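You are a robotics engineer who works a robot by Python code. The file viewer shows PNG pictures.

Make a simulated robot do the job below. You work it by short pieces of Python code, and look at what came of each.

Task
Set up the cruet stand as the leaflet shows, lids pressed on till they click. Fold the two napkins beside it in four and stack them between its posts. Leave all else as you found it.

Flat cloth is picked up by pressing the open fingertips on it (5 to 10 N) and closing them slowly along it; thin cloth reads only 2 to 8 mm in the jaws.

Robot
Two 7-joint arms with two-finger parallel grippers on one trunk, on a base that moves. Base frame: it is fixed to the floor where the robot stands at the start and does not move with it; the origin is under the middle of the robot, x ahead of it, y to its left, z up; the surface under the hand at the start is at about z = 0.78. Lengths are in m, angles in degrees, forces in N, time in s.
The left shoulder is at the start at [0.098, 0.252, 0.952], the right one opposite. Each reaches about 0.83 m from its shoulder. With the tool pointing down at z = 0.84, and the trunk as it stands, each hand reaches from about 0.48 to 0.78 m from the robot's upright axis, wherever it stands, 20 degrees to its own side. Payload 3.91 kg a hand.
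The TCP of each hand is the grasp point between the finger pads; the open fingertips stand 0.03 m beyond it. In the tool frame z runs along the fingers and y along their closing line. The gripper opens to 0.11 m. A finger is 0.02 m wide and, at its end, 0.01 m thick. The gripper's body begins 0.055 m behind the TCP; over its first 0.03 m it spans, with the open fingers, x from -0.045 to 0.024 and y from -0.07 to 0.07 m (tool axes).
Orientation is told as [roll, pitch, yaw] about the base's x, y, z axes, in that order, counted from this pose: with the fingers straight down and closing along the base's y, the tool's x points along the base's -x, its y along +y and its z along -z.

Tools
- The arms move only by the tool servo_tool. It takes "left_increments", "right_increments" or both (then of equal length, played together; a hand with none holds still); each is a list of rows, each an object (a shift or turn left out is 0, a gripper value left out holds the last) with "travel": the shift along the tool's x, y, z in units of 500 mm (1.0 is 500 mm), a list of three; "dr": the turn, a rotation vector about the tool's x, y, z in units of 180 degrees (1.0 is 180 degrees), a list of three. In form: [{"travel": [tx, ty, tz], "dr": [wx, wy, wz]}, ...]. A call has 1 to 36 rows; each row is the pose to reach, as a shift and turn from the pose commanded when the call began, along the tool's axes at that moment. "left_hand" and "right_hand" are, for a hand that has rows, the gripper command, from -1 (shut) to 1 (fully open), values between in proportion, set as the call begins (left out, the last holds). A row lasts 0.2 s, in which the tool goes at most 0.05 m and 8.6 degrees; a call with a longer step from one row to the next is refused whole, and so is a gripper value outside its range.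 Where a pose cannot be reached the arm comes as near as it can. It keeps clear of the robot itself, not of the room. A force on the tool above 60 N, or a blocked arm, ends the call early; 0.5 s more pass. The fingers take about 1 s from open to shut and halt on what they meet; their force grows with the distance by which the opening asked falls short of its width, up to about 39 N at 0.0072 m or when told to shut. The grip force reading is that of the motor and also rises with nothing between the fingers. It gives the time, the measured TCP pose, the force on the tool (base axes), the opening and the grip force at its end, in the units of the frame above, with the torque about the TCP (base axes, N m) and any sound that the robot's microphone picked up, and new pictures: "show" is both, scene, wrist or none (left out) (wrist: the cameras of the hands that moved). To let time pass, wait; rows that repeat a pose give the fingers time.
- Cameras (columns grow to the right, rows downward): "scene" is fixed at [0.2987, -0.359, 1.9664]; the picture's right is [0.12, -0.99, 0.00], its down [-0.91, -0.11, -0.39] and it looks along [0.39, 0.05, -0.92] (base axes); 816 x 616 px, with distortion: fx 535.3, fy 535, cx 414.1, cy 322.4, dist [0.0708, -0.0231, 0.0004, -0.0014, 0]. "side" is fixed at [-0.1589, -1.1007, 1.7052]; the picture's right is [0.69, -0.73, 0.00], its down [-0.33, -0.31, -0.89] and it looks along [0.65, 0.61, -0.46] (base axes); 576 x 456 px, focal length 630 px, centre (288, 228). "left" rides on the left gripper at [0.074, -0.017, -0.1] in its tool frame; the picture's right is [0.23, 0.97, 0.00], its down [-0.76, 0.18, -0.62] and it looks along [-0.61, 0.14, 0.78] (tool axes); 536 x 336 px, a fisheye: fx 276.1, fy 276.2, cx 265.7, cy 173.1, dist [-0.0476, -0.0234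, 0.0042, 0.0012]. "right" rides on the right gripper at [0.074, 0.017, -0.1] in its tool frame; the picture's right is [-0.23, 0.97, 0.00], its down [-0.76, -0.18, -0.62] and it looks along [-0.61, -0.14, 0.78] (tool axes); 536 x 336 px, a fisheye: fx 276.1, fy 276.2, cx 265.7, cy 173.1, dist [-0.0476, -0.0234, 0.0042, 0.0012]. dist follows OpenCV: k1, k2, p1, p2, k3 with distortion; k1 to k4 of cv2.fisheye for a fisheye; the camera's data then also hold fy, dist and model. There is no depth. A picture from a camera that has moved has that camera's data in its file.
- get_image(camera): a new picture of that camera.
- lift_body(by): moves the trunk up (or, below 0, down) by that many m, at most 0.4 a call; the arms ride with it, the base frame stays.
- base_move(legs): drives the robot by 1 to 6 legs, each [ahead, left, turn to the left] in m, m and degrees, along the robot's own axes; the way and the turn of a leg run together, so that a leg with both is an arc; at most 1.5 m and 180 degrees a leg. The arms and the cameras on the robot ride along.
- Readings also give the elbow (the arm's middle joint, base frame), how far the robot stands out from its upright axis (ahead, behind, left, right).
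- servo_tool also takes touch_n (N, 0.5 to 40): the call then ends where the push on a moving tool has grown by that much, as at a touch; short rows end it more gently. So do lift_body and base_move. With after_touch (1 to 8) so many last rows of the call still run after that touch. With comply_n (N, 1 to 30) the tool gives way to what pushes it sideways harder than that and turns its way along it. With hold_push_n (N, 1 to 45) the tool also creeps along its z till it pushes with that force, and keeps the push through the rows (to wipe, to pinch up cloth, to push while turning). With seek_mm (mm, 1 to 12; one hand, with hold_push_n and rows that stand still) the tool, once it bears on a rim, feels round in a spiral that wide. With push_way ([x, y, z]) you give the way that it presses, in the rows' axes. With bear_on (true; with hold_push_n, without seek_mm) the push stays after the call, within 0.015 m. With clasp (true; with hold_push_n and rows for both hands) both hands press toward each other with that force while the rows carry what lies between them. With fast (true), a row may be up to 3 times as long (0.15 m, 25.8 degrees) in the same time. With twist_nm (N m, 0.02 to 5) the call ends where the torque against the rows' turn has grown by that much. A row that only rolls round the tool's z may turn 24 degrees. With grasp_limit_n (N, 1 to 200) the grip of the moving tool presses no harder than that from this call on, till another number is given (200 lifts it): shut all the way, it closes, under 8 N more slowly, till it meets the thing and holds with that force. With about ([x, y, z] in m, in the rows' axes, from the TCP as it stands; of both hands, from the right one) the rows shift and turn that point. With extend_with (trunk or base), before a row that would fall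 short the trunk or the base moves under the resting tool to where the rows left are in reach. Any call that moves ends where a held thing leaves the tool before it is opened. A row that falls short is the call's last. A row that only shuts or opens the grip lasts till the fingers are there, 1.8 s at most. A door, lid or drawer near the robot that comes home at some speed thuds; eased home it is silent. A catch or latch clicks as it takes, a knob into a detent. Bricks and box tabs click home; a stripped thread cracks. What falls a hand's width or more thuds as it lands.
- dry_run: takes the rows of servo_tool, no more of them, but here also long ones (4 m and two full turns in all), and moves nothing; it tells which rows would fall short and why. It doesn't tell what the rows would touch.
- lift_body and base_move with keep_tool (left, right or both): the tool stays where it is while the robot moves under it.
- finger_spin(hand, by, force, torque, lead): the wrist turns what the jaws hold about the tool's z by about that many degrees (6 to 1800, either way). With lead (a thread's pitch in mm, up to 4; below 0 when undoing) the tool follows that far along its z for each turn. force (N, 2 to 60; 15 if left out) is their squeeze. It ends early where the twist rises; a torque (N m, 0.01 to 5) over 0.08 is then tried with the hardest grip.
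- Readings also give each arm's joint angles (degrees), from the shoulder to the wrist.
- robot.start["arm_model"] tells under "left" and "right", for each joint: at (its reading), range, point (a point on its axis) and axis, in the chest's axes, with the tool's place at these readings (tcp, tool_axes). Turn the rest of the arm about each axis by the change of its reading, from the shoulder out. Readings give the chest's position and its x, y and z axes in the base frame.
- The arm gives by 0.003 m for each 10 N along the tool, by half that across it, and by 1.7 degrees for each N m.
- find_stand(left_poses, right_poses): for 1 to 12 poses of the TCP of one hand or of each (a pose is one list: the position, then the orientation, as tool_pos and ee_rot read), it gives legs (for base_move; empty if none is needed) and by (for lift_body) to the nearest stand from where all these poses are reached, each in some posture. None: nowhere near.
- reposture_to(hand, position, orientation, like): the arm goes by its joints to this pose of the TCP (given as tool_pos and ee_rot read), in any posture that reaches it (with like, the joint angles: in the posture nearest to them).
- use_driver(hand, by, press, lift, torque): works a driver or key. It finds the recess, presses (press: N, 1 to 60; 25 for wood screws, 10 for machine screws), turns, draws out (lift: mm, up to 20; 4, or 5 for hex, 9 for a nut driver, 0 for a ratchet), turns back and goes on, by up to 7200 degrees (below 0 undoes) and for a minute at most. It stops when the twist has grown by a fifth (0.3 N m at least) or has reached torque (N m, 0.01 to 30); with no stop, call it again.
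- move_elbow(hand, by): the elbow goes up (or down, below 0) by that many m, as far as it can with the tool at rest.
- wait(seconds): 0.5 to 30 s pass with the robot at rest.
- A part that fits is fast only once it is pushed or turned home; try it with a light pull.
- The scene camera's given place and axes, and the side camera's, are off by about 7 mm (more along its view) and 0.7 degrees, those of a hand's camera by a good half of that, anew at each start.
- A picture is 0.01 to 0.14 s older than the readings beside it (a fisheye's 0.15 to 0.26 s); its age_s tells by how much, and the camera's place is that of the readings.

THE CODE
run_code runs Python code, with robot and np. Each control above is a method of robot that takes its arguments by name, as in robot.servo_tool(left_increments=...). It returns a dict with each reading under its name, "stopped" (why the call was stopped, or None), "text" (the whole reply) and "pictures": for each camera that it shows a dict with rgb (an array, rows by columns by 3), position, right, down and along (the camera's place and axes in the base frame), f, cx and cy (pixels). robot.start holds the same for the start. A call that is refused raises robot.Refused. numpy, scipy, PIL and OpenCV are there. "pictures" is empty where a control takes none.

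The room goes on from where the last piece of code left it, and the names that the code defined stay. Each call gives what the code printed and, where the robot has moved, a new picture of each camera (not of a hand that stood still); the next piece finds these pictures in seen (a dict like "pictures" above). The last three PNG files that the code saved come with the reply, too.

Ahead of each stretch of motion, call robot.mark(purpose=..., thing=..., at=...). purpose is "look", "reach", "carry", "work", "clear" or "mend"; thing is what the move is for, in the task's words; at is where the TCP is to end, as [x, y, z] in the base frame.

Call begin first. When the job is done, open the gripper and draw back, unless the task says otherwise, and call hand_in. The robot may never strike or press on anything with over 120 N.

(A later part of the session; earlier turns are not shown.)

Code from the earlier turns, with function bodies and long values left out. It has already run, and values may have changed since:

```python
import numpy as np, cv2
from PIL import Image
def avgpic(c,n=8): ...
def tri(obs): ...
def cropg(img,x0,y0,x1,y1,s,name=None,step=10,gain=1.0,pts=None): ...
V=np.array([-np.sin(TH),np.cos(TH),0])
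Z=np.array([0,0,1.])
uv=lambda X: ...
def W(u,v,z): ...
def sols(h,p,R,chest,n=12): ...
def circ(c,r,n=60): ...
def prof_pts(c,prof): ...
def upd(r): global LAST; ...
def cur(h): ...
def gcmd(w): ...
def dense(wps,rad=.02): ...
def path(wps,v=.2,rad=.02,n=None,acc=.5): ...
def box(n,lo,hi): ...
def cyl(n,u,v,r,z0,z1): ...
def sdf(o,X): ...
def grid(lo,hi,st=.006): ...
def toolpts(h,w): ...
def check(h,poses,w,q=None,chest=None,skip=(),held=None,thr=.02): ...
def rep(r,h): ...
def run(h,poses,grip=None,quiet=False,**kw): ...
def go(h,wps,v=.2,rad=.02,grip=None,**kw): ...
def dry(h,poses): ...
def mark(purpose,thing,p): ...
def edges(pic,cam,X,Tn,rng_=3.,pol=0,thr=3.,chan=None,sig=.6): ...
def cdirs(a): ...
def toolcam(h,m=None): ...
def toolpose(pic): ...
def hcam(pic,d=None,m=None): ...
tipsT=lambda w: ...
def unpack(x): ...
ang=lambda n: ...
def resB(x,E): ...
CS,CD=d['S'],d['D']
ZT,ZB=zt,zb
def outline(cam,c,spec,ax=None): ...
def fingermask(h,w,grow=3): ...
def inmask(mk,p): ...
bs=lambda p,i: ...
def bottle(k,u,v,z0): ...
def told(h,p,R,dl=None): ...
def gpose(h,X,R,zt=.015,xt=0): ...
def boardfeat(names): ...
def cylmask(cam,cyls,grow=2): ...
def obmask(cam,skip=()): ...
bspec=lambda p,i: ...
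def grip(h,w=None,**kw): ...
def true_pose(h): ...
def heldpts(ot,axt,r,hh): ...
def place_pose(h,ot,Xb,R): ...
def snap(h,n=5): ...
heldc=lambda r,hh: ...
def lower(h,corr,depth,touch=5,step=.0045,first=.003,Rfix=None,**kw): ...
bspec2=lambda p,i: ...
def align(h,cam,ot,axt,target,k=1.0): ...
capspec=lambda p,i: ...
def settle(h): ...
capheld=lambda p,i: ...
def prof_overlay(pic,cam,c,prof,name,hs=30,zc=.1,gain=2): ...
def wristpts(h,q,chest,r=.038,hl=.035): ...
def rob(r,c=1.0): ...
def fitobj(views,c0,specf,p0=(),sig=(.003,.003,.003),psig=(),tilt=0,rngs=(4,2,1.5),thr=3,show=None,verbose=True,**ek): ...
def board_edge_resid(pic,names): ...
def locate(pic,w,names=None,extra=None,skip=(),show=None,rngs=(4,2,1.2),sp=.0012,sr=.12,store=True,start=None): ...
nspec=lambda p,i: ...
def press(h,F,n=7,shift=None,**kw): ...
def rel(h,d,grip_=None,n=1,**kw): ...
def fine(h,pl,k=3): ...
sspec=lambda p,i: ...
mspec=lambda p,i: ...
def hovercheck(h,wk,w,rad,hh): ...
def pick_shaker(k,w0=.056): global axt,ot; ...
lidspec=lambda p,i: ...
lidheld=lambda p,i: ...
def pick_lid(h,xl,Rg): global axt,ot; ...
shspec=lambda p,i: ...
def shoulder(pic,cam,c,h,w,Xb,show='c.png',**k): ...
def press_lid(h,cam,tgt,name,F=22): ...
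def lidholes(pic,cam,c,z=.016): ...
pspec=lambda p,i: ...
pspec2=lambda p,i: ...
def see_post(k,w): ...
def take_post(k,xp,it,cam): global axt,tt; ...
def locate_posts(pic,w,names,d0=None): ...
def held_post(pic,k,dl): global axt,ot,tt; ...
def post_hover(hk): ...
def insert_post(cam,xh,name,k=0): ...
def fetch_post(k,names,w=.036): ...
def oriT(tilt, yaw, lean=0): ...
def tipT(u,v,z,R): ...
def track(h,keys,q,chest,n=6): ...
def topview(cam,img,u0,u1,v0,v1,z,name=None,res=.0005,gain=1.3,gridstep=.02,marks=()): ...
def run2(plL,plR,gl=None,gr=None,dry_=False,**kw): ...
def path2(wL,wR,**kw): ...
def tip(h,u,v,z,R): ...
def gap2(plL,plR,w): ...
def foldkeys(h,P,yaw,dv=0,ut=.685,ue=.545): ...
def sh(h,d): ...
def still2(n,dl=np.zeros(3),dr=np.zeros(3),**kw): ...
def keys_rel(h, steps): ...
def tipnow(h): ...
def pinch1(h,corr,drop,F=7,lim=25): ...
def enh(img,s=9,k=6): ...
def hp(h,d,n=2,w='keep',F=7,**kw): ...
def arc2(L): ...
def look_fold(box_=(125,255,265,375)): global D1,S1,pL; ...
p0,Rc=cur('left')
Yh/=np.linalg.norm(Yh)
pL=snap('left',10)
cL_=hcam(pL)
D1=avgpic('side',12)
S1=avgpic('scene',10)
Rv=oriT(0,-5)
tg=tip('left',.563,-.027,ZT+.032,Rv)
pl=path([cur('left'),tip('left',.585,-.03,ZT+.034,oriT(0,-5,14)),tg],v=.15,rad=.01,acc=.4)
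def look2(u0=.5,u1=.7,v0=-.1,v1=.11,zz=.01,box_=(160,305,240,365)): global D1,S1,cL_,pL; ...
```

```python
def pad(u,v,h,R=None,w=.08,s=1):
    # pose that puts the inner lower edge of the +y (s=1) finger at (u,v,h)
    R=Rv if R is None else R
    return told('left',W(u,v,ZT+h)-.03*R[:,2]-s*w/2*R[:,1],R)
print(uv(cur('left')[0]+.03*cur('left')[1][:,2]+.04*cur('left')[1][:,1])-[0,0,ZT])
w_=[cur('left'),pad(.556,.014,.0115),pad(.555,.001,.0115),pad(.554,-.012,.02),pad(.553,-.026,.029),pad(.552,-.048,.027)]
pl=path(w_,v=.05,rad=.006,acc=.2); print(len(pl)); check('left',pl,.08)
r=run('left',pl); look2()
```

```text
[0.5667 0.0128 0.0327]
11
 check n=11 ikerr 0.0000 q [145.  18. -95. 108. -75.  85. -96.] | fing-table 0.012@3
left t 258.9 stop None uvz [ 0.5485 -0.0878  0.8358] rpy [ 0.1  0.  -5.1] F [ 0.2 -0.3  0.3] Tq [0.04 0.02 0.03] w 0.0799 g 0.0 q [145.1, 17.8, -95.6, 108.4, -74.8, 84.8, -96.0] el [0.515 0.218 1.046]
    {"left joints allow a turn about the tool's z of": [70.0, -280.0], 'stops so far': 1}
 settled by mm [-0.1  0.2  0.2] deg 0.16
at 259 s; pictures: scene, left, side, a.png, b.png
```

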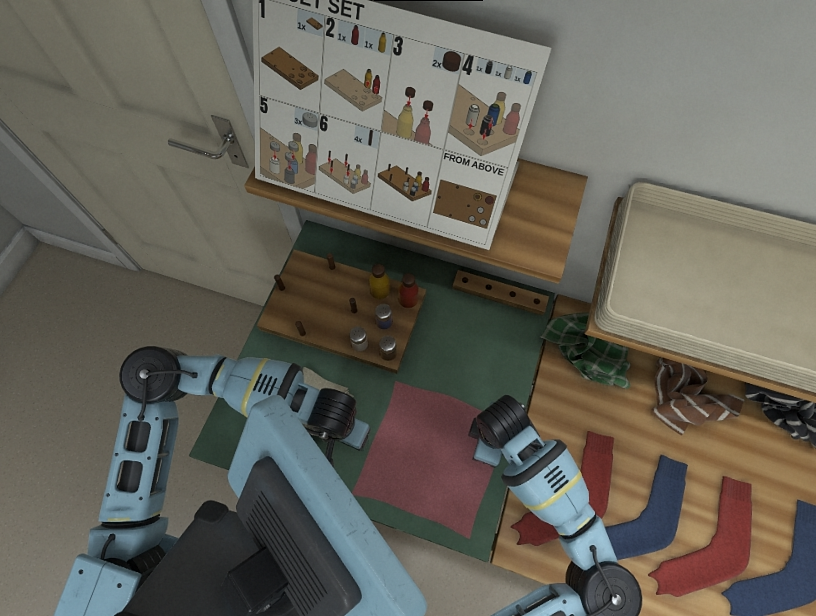

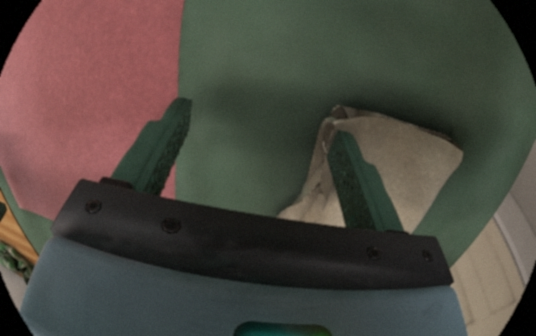

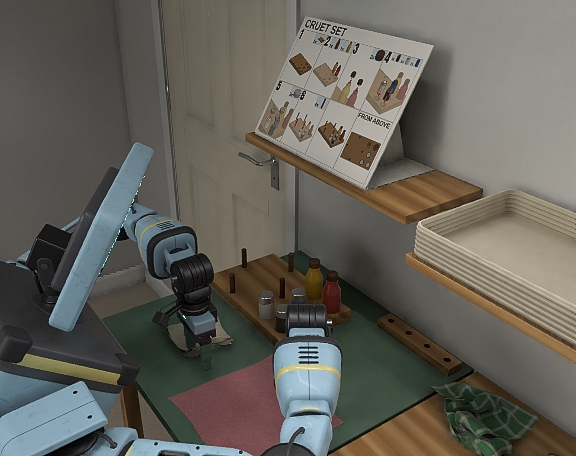

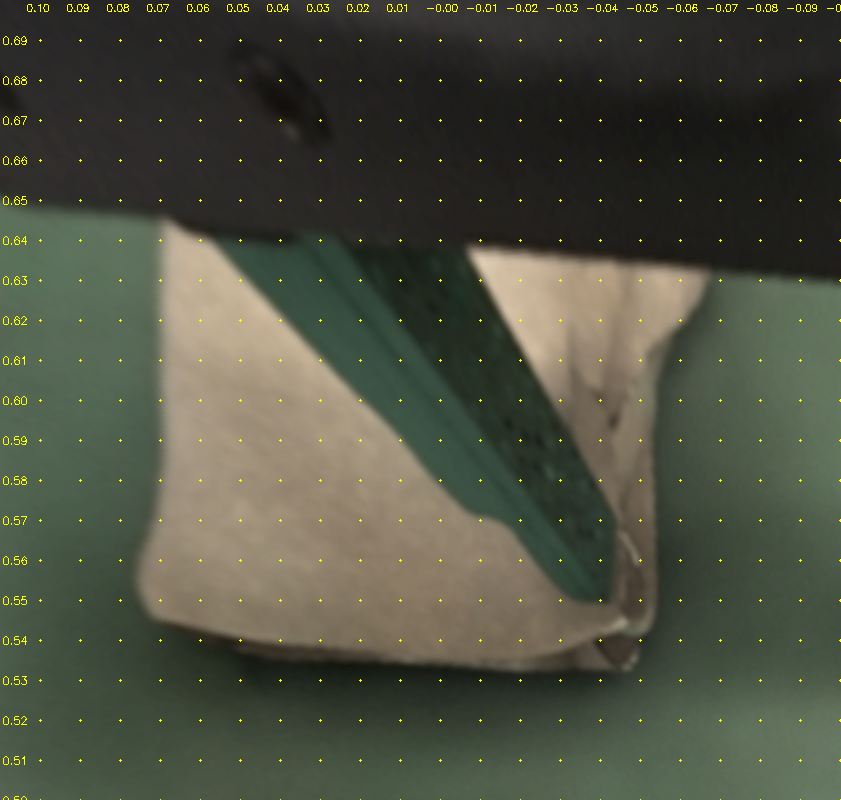

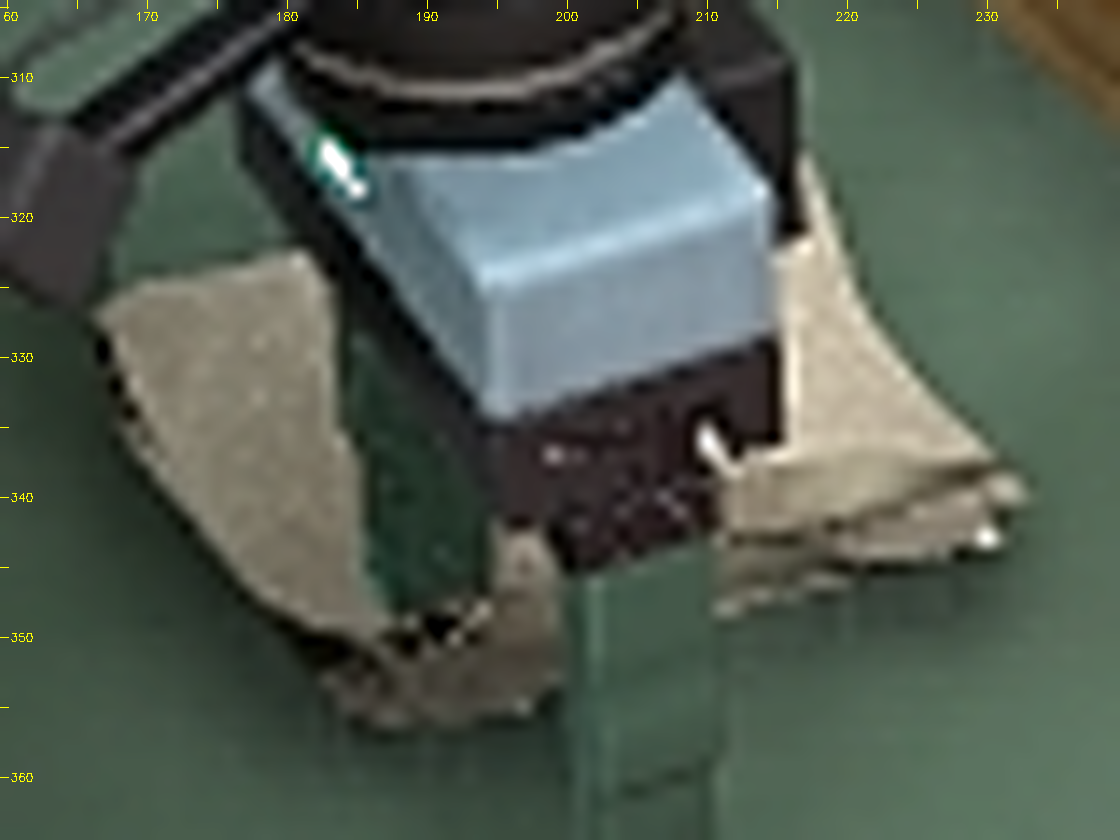

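```python
Rs=oriT(0,-3); p0,Rc=cur('left'); tg=tip('left',.605,.066,ZT+.03,Rs)
pl=path([(p0,Rc),(p0+.022*Z-.004*V,Rc),(tg[0]+.018*Z-.03*V,Rs),tg],v=.14,rad=.015,acc=.3); check('left',pl,.08)
mark('reach','beige napkin',tg[0]-.028*Z)
r=run('left',pl[:3]); r=run('left',pl[3:],gcmd(.031)); look2(.5,.7,-.09,.12,.005,(155,300,245,365))
_=topview(CS,S1['rgb'],.5,.72,-.1,.14,ZT+.005,'c.png',res=.0003,gridstep=.01)
```

```text
check n=10 ikerr 0.0000 q [ 145.   41.  -97.  110.  -77.   89. -115.] | 
left t 260.4 stop None uvz [ 0.5593 -0.0662  0.8571] rpy [ 0.   0.  -4.6] F [0.1 0.1 0.1] Tq [-0.03 -0.01  0.02] w 0.0799 g 0.1 q [146.3, 21.4, -93.9, 108.1, -73.2, 87.5, -99.0] el [0.508 0.238 1.051]
    {"left joints allow a turn about the tool's z of": [70.0, -280.0], 'stops so far': 1}
left t 262.2 stop None uvz [0.6054 0.0659 0.8396] rpy [-0.1  0.1 -3.1] F [-0.3 -0.3  0.3] Tq [ 0.01 -0.04  0.03] w 0.0314 g 0.1 q [144.5, 40.9, -96.8, 109.7, -77.1, 89.5, -115.2] el [0.463 0.34  1.025]
    {"left joints allow a turn about the tool's z of": [50.0, -290.0], 'stops so far': 1}
at 263 s; pictures: scene, left, side, a.png, b.png, c.png
```

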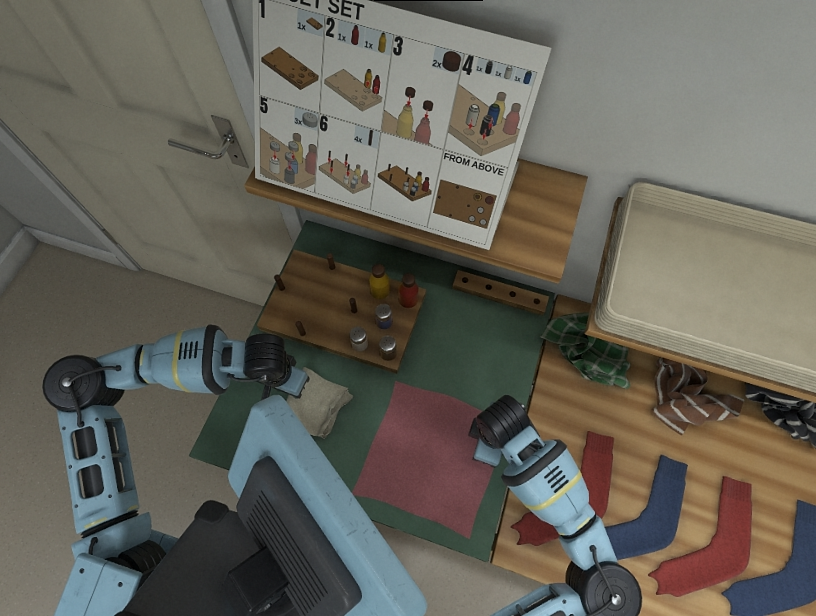

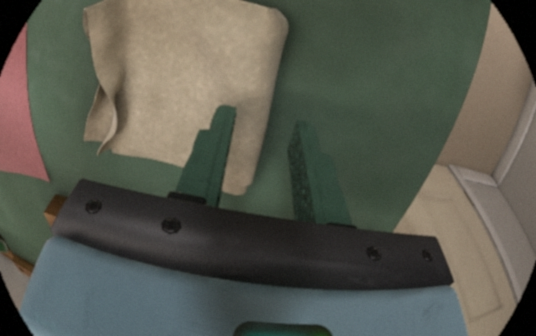

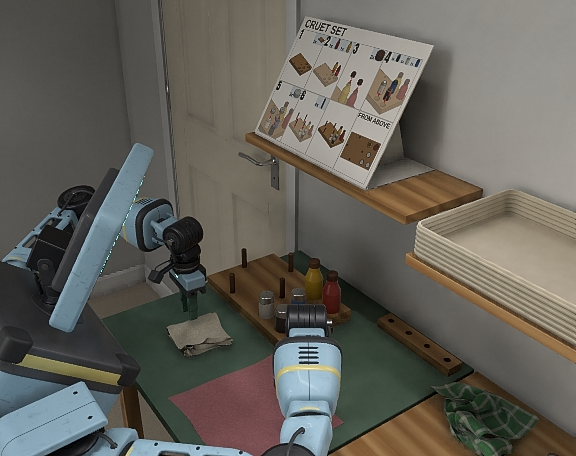

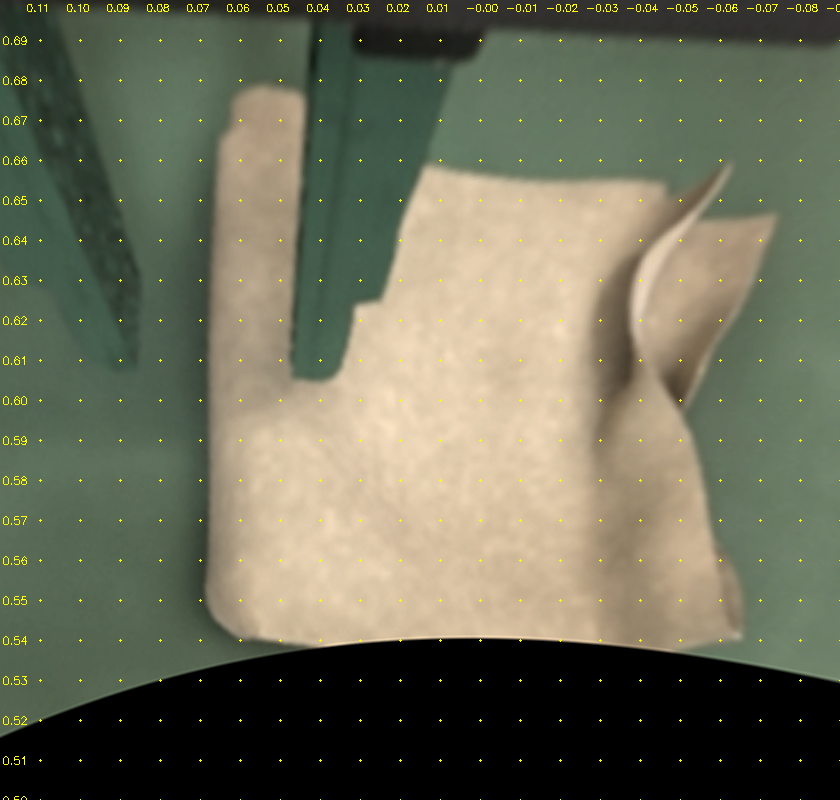

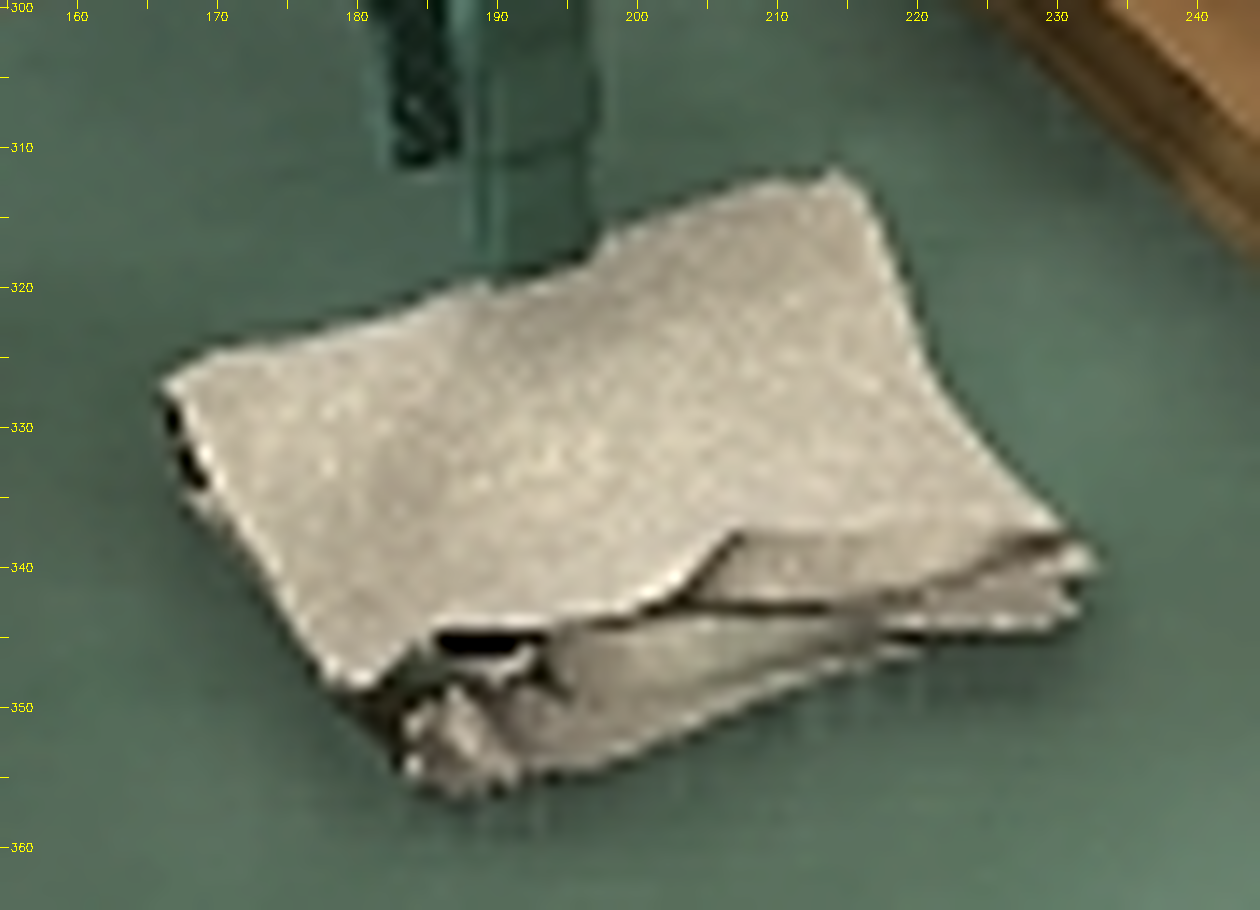

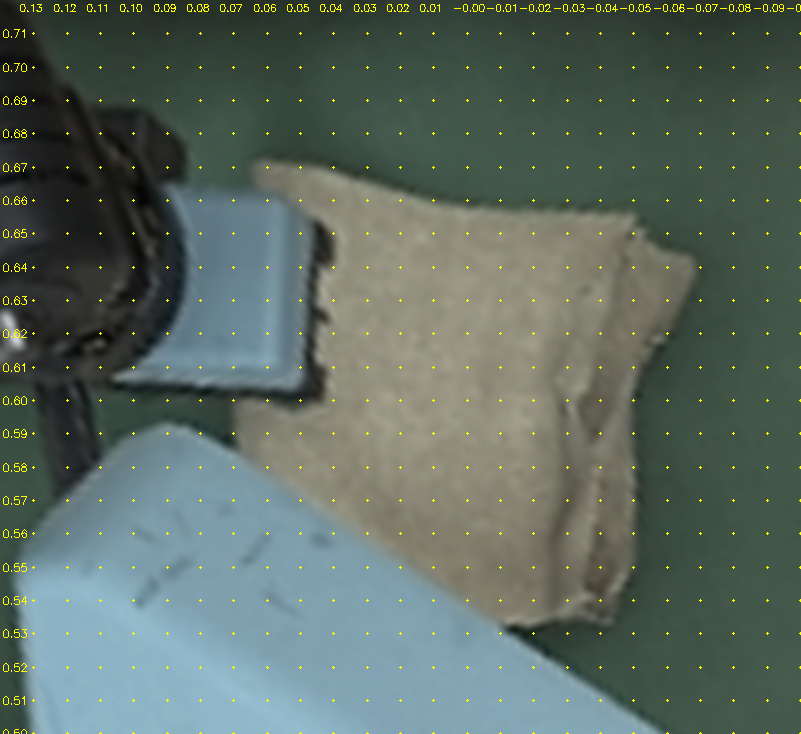

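```python
p0,Rc=cur('left'); Y=Rc[:,1].copy(); Y[2]=0
r=run('left',path([(p0,Rc),(p0-.002*Y-.026*Z,Rc)],v=.08,acc=.3))
r=hp('left',0*Y,4); pL0=snap('left',6)
_=topview(hcam(pL0),pL0['rgb'],.52,.7,-.09,.12,ZT+.003,'a.png',res=.00025,gain=1.4,gridstep=.01)
D1=avgpic('side',8); _=cropg(D1['rgb'],155,300,245,365,14,'b.png',step=5,gain=1.7)
```

```text
left t 263.8 stop None uvz [0.6053 0.0635 0.8137] rpy [-0.1  0.1 -3.1] F [-0.3 -0.1  0.3] Tq [-0.   -0.03  0.02] w 0.0314 g 0.0 q [142.4, 40.6, -99.0, 110.5, -79.7, 86.5, -114.5] el [0.466 0.339 1.017]
    {"left joints allow a turn about the tool's z of": [50.0, -290.0], 'stops so far': 1}
left t 264.7 stop None uvz [0.6049 0.0633 0.8108] rpy [-0.2 -0.1 -3.1] F [-0.6  1.4  7.1] Tq [-0.09 -0.04  0.02] w 0.031 g 0.0 q [142.0, 40.7, -99.0, 110.7, -80.2, 86.2, -114.4] el [0.466 0.34  1.015]
    {'left_mean force': [-0.17, 0.79, 4.01], 'right_mean force': [0.17, 0.09, -0.1], "left joints allow a turn about the tool's z of": [50.0, -290.0], 'stops so far': 1}
 settled by mm [-0.   0.1  0.4] deg 0.15
at 265 s; pictures: scene, left, side, a.png, b.png
```

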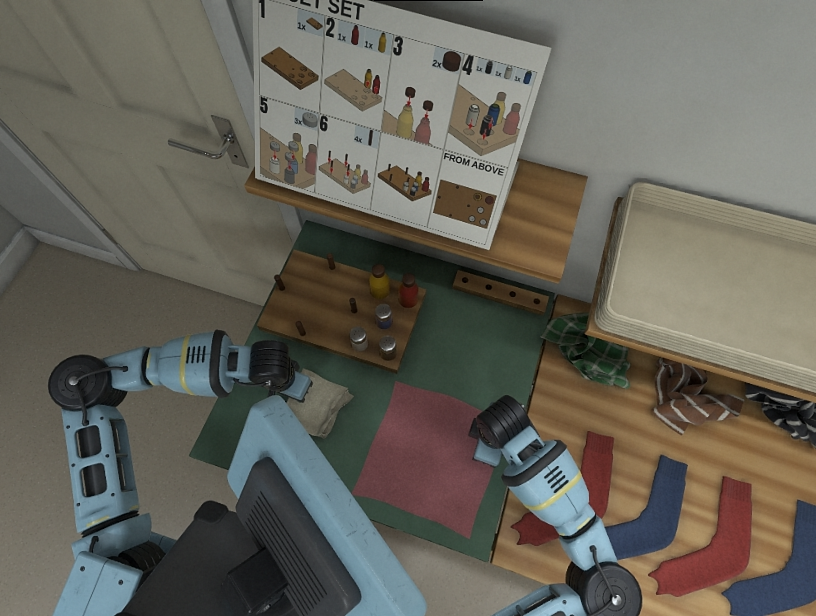

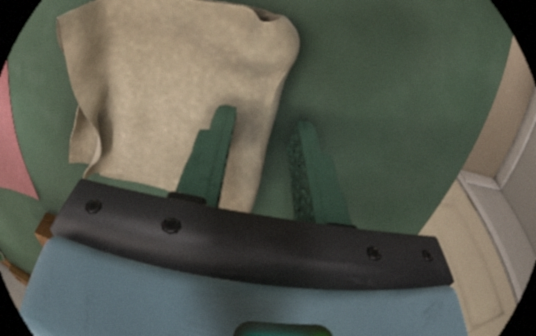

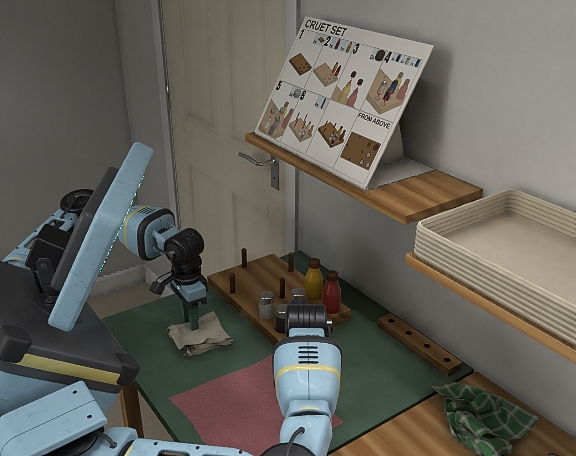

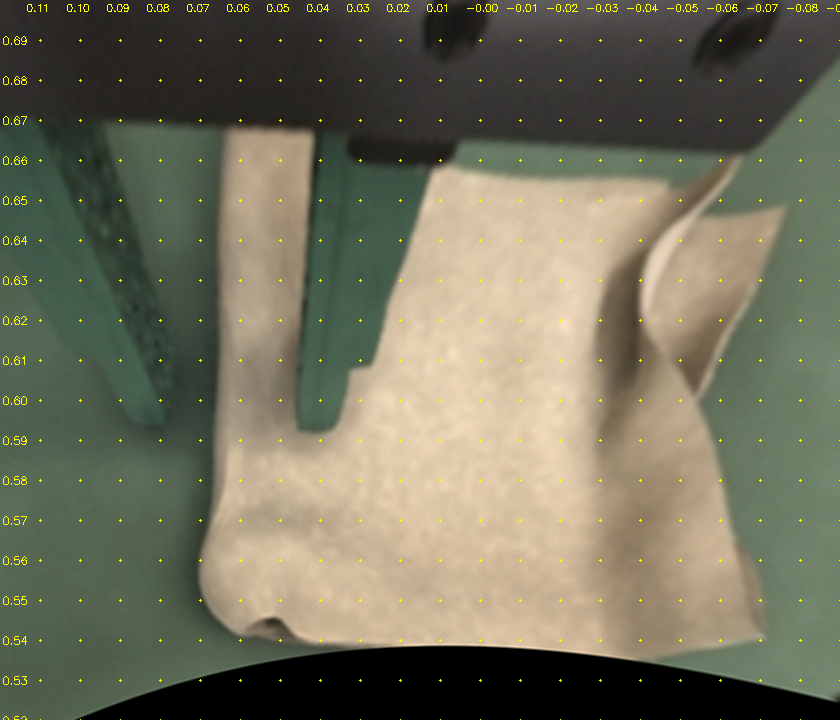

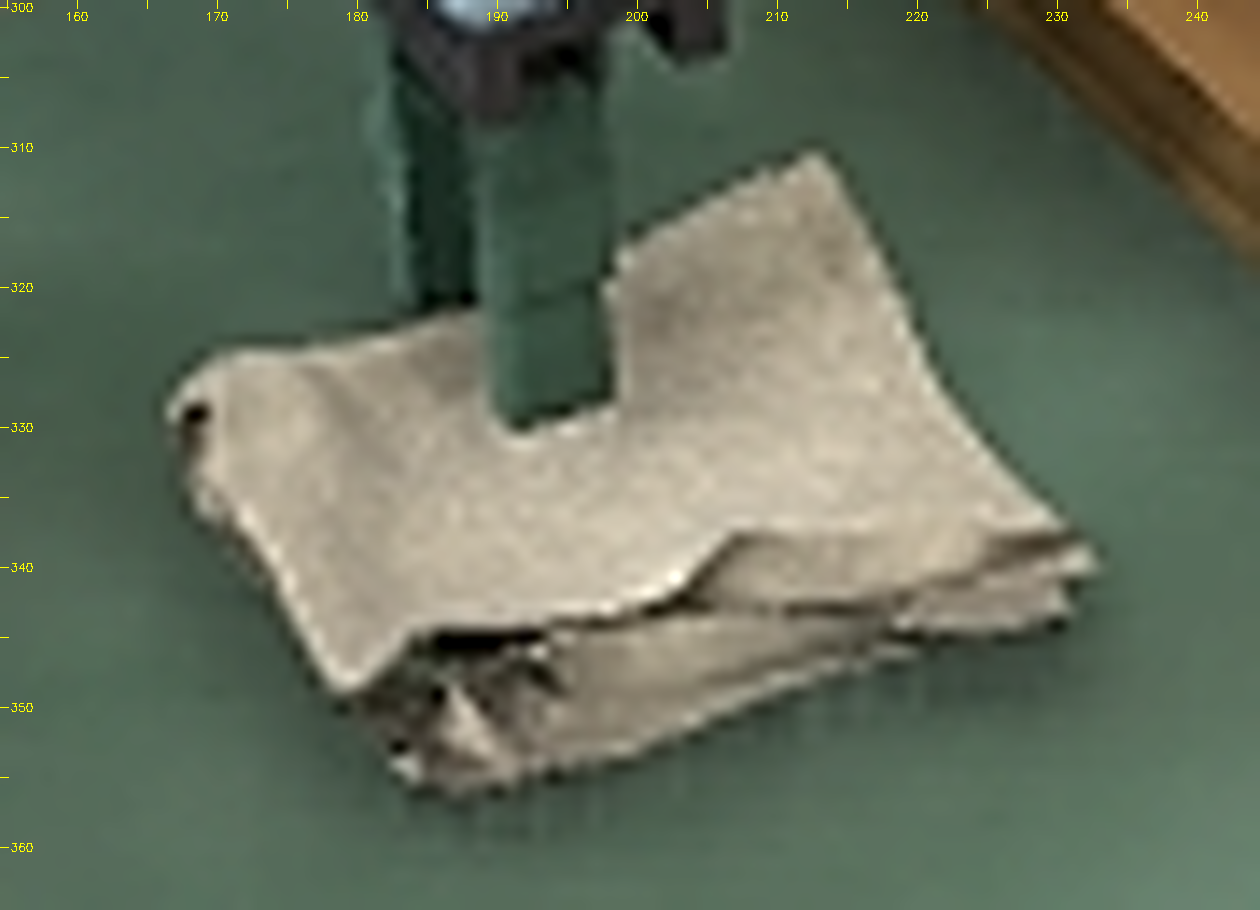

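```python
mark('reach','beige napkin',cur('left')[0]-.013*Y)
r=hp('left',-.007*Y,2,.017); pL1=snap('left',5)
r=hp('left',-.0065*Y,3,None); pL=snap('left',6)
Image.fromarray(np.hstack([cropg(p['rgb'],170,0,380,230,4,step=20,gain=1.3) for p in(pL1,pL)])).save('a.png'); _=topview(hcam(pL),pL['rgb'],.52,.7,-.09,.12,ZT+.003,'b.png',res=.00025,gain=1.4,gridstep=.01)
D1=avgpic('side',8); _=cropg(D1['rgb'],155,300,245,365,14,'c.png',step=5,gain=1.7)
```

```text
left t 265.4 stop None uvz [0.6048 0.0582 0.811 ] rpy [ 0.1  0.  -3.1] F [-0.5  1.8  7.1] Tq [-0.1  -0.04  0.03] w 0.0172 g 0.1 q [142.0, 39.7, -98.9, 110.3, -80.1, 86.4, -113.7] el [0.469 0.334 1.016]
    {"left joints allow a turn about the tool's z of": [60.0, -290.0], 'stops so far': 1}
left t 266.1 stop None uvz [0.605  0.0523 0.8111] rpy [ 0.3 -0.3 -2.9] F [0.8 5.1 7.4] Tq [ 0.04 -0.01  0.01] w 0.004 g 16.9 q [141.9, 38.7, -98.8, 110.2, -80.4, 86.4, -112.6] el [0.472 0.33  1.016]
    {'left_mean force': [1.71, 5.01, 7.68], 'right_mean force': [-0.41, 0.25, -0.03], "left joints allow a turn about the tool's z of": [60.0, -290.0], 'stops so far': 1}
at 266 s; pictures: scene, left, side, a.png, b.png, c.png
```

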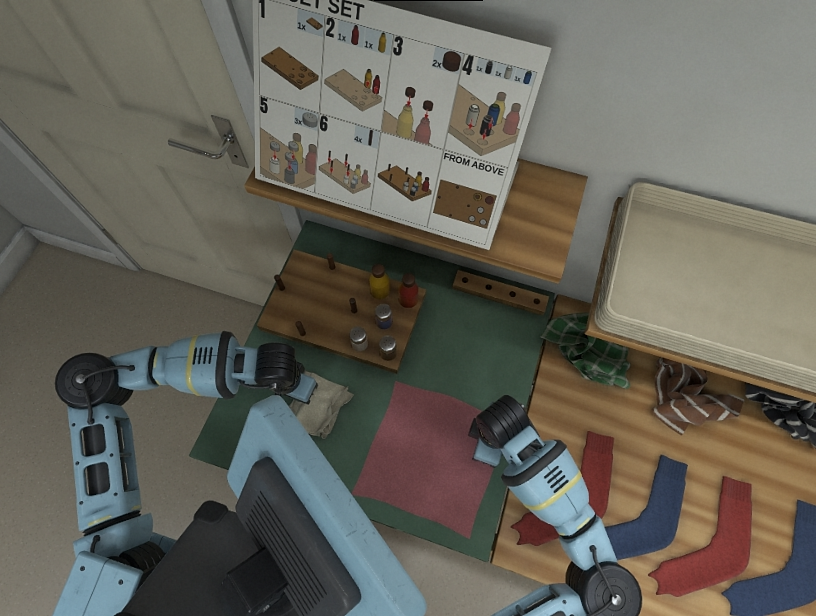

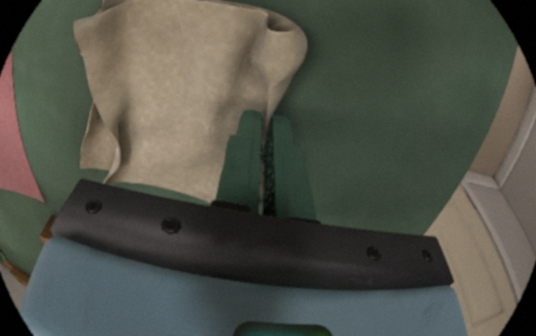

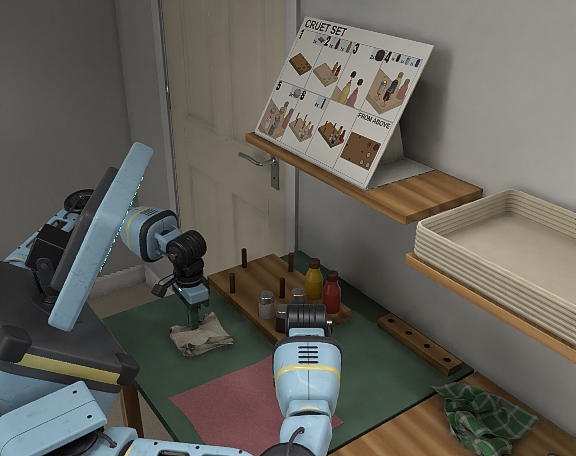

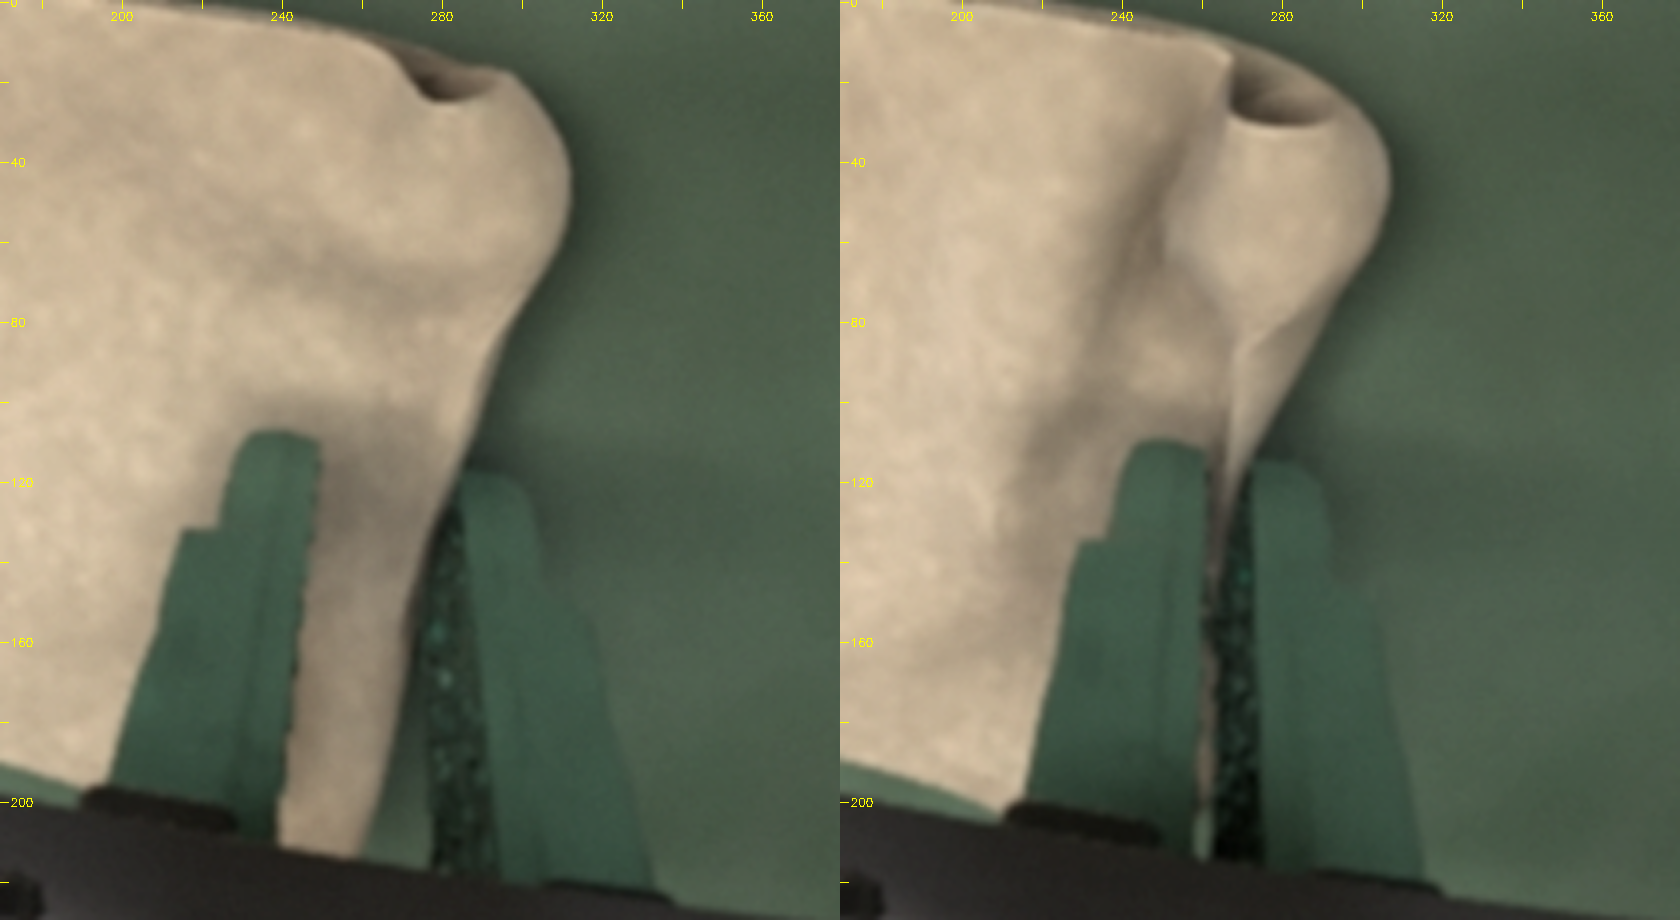

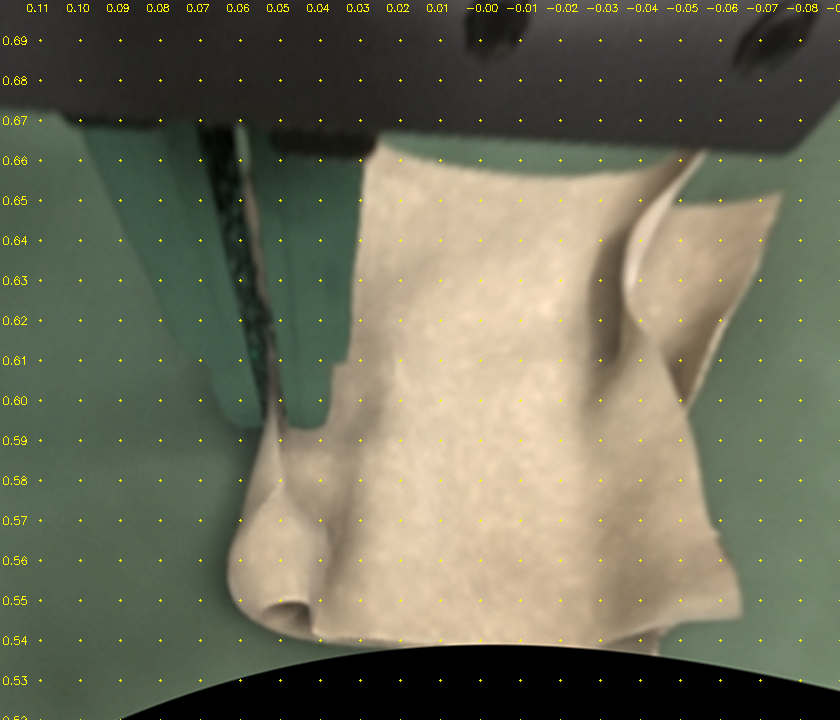

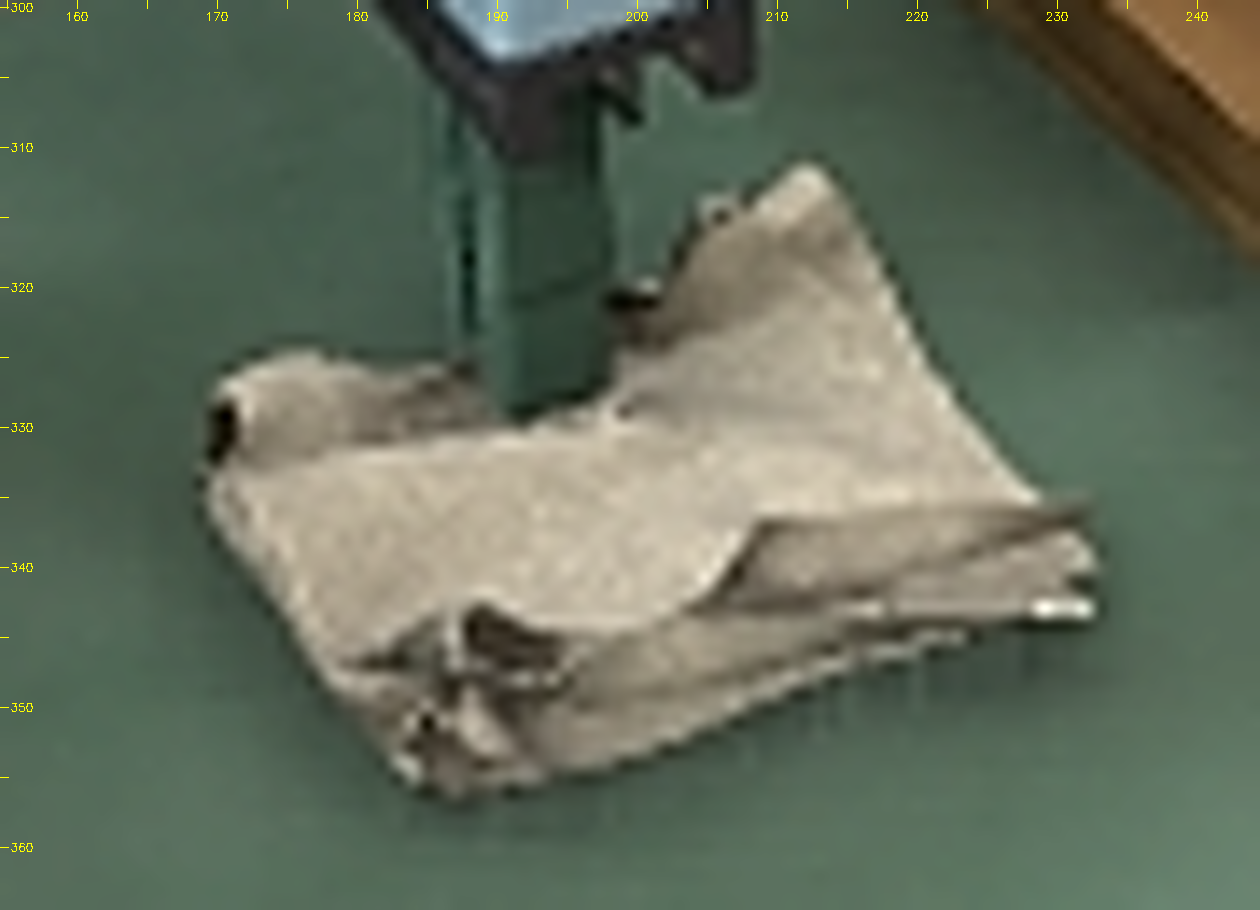

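```python
VC=.095
wps=[cur('left'),tip('left',.606,.045,ZT+.04,oriT(0,-3)),tip('left',.612,.03,ZT+.125,oriT(3,6)),tip('left',.65,.06,.975,oriT(13,50)),tip('left',.70,VC,1.003,oriT(22,91))]
pl=path(wps,v=.16,rad=.03,acc=.2); print(len(pl)); q1=check('left',fine('left',pl),.004); dry('left',pl)
mark('carry','beige napkin',pl[-1][0]); r=run('left',pl)
upd(robot.wait(seconds=1)); pL=snap('left',2); _=cropg(pL['rgb'],150,0,390,200,5,'a.png',step=20,gain=1.2)
D1=avgpic('side',2); _=cropg(D1['rgb'],170,200,290,310,9,'b.png',step=10,gain=1.5); S1=avgpic('scene',2); _=cropg(S1['rgb'],230,270,350,380,9,'c.png',step=10,gain=1.4)
```

```text
24
 check n=72 ikerr 0.0001 q [165.  37. -98.  92. -78.  91. -36.] | fing-table 0.003@0
every row is in reach
left t 271.2 stop None uvz [0.6896 0.0929 1.0267] rpy [-21.7   0.7  90.5] F [-0.   0.1  0. ] Tq [-0.01  0.01 -0.02] w 0.0026 g 38.8 q [158.2, 37.8, -88.9, 91.8, -82.9, 95.6, -35.0] el [0.445 0.325 1.096]
    {"left joints allow a turn about the tool's z of": [130.0, -210.0], 'stops so far': 1}
 settled by mm [ 0.7 -0.6  0.6] deg 0.25
at 272 s; pictures: scene, left, side, a.png, b.png, c.png
```

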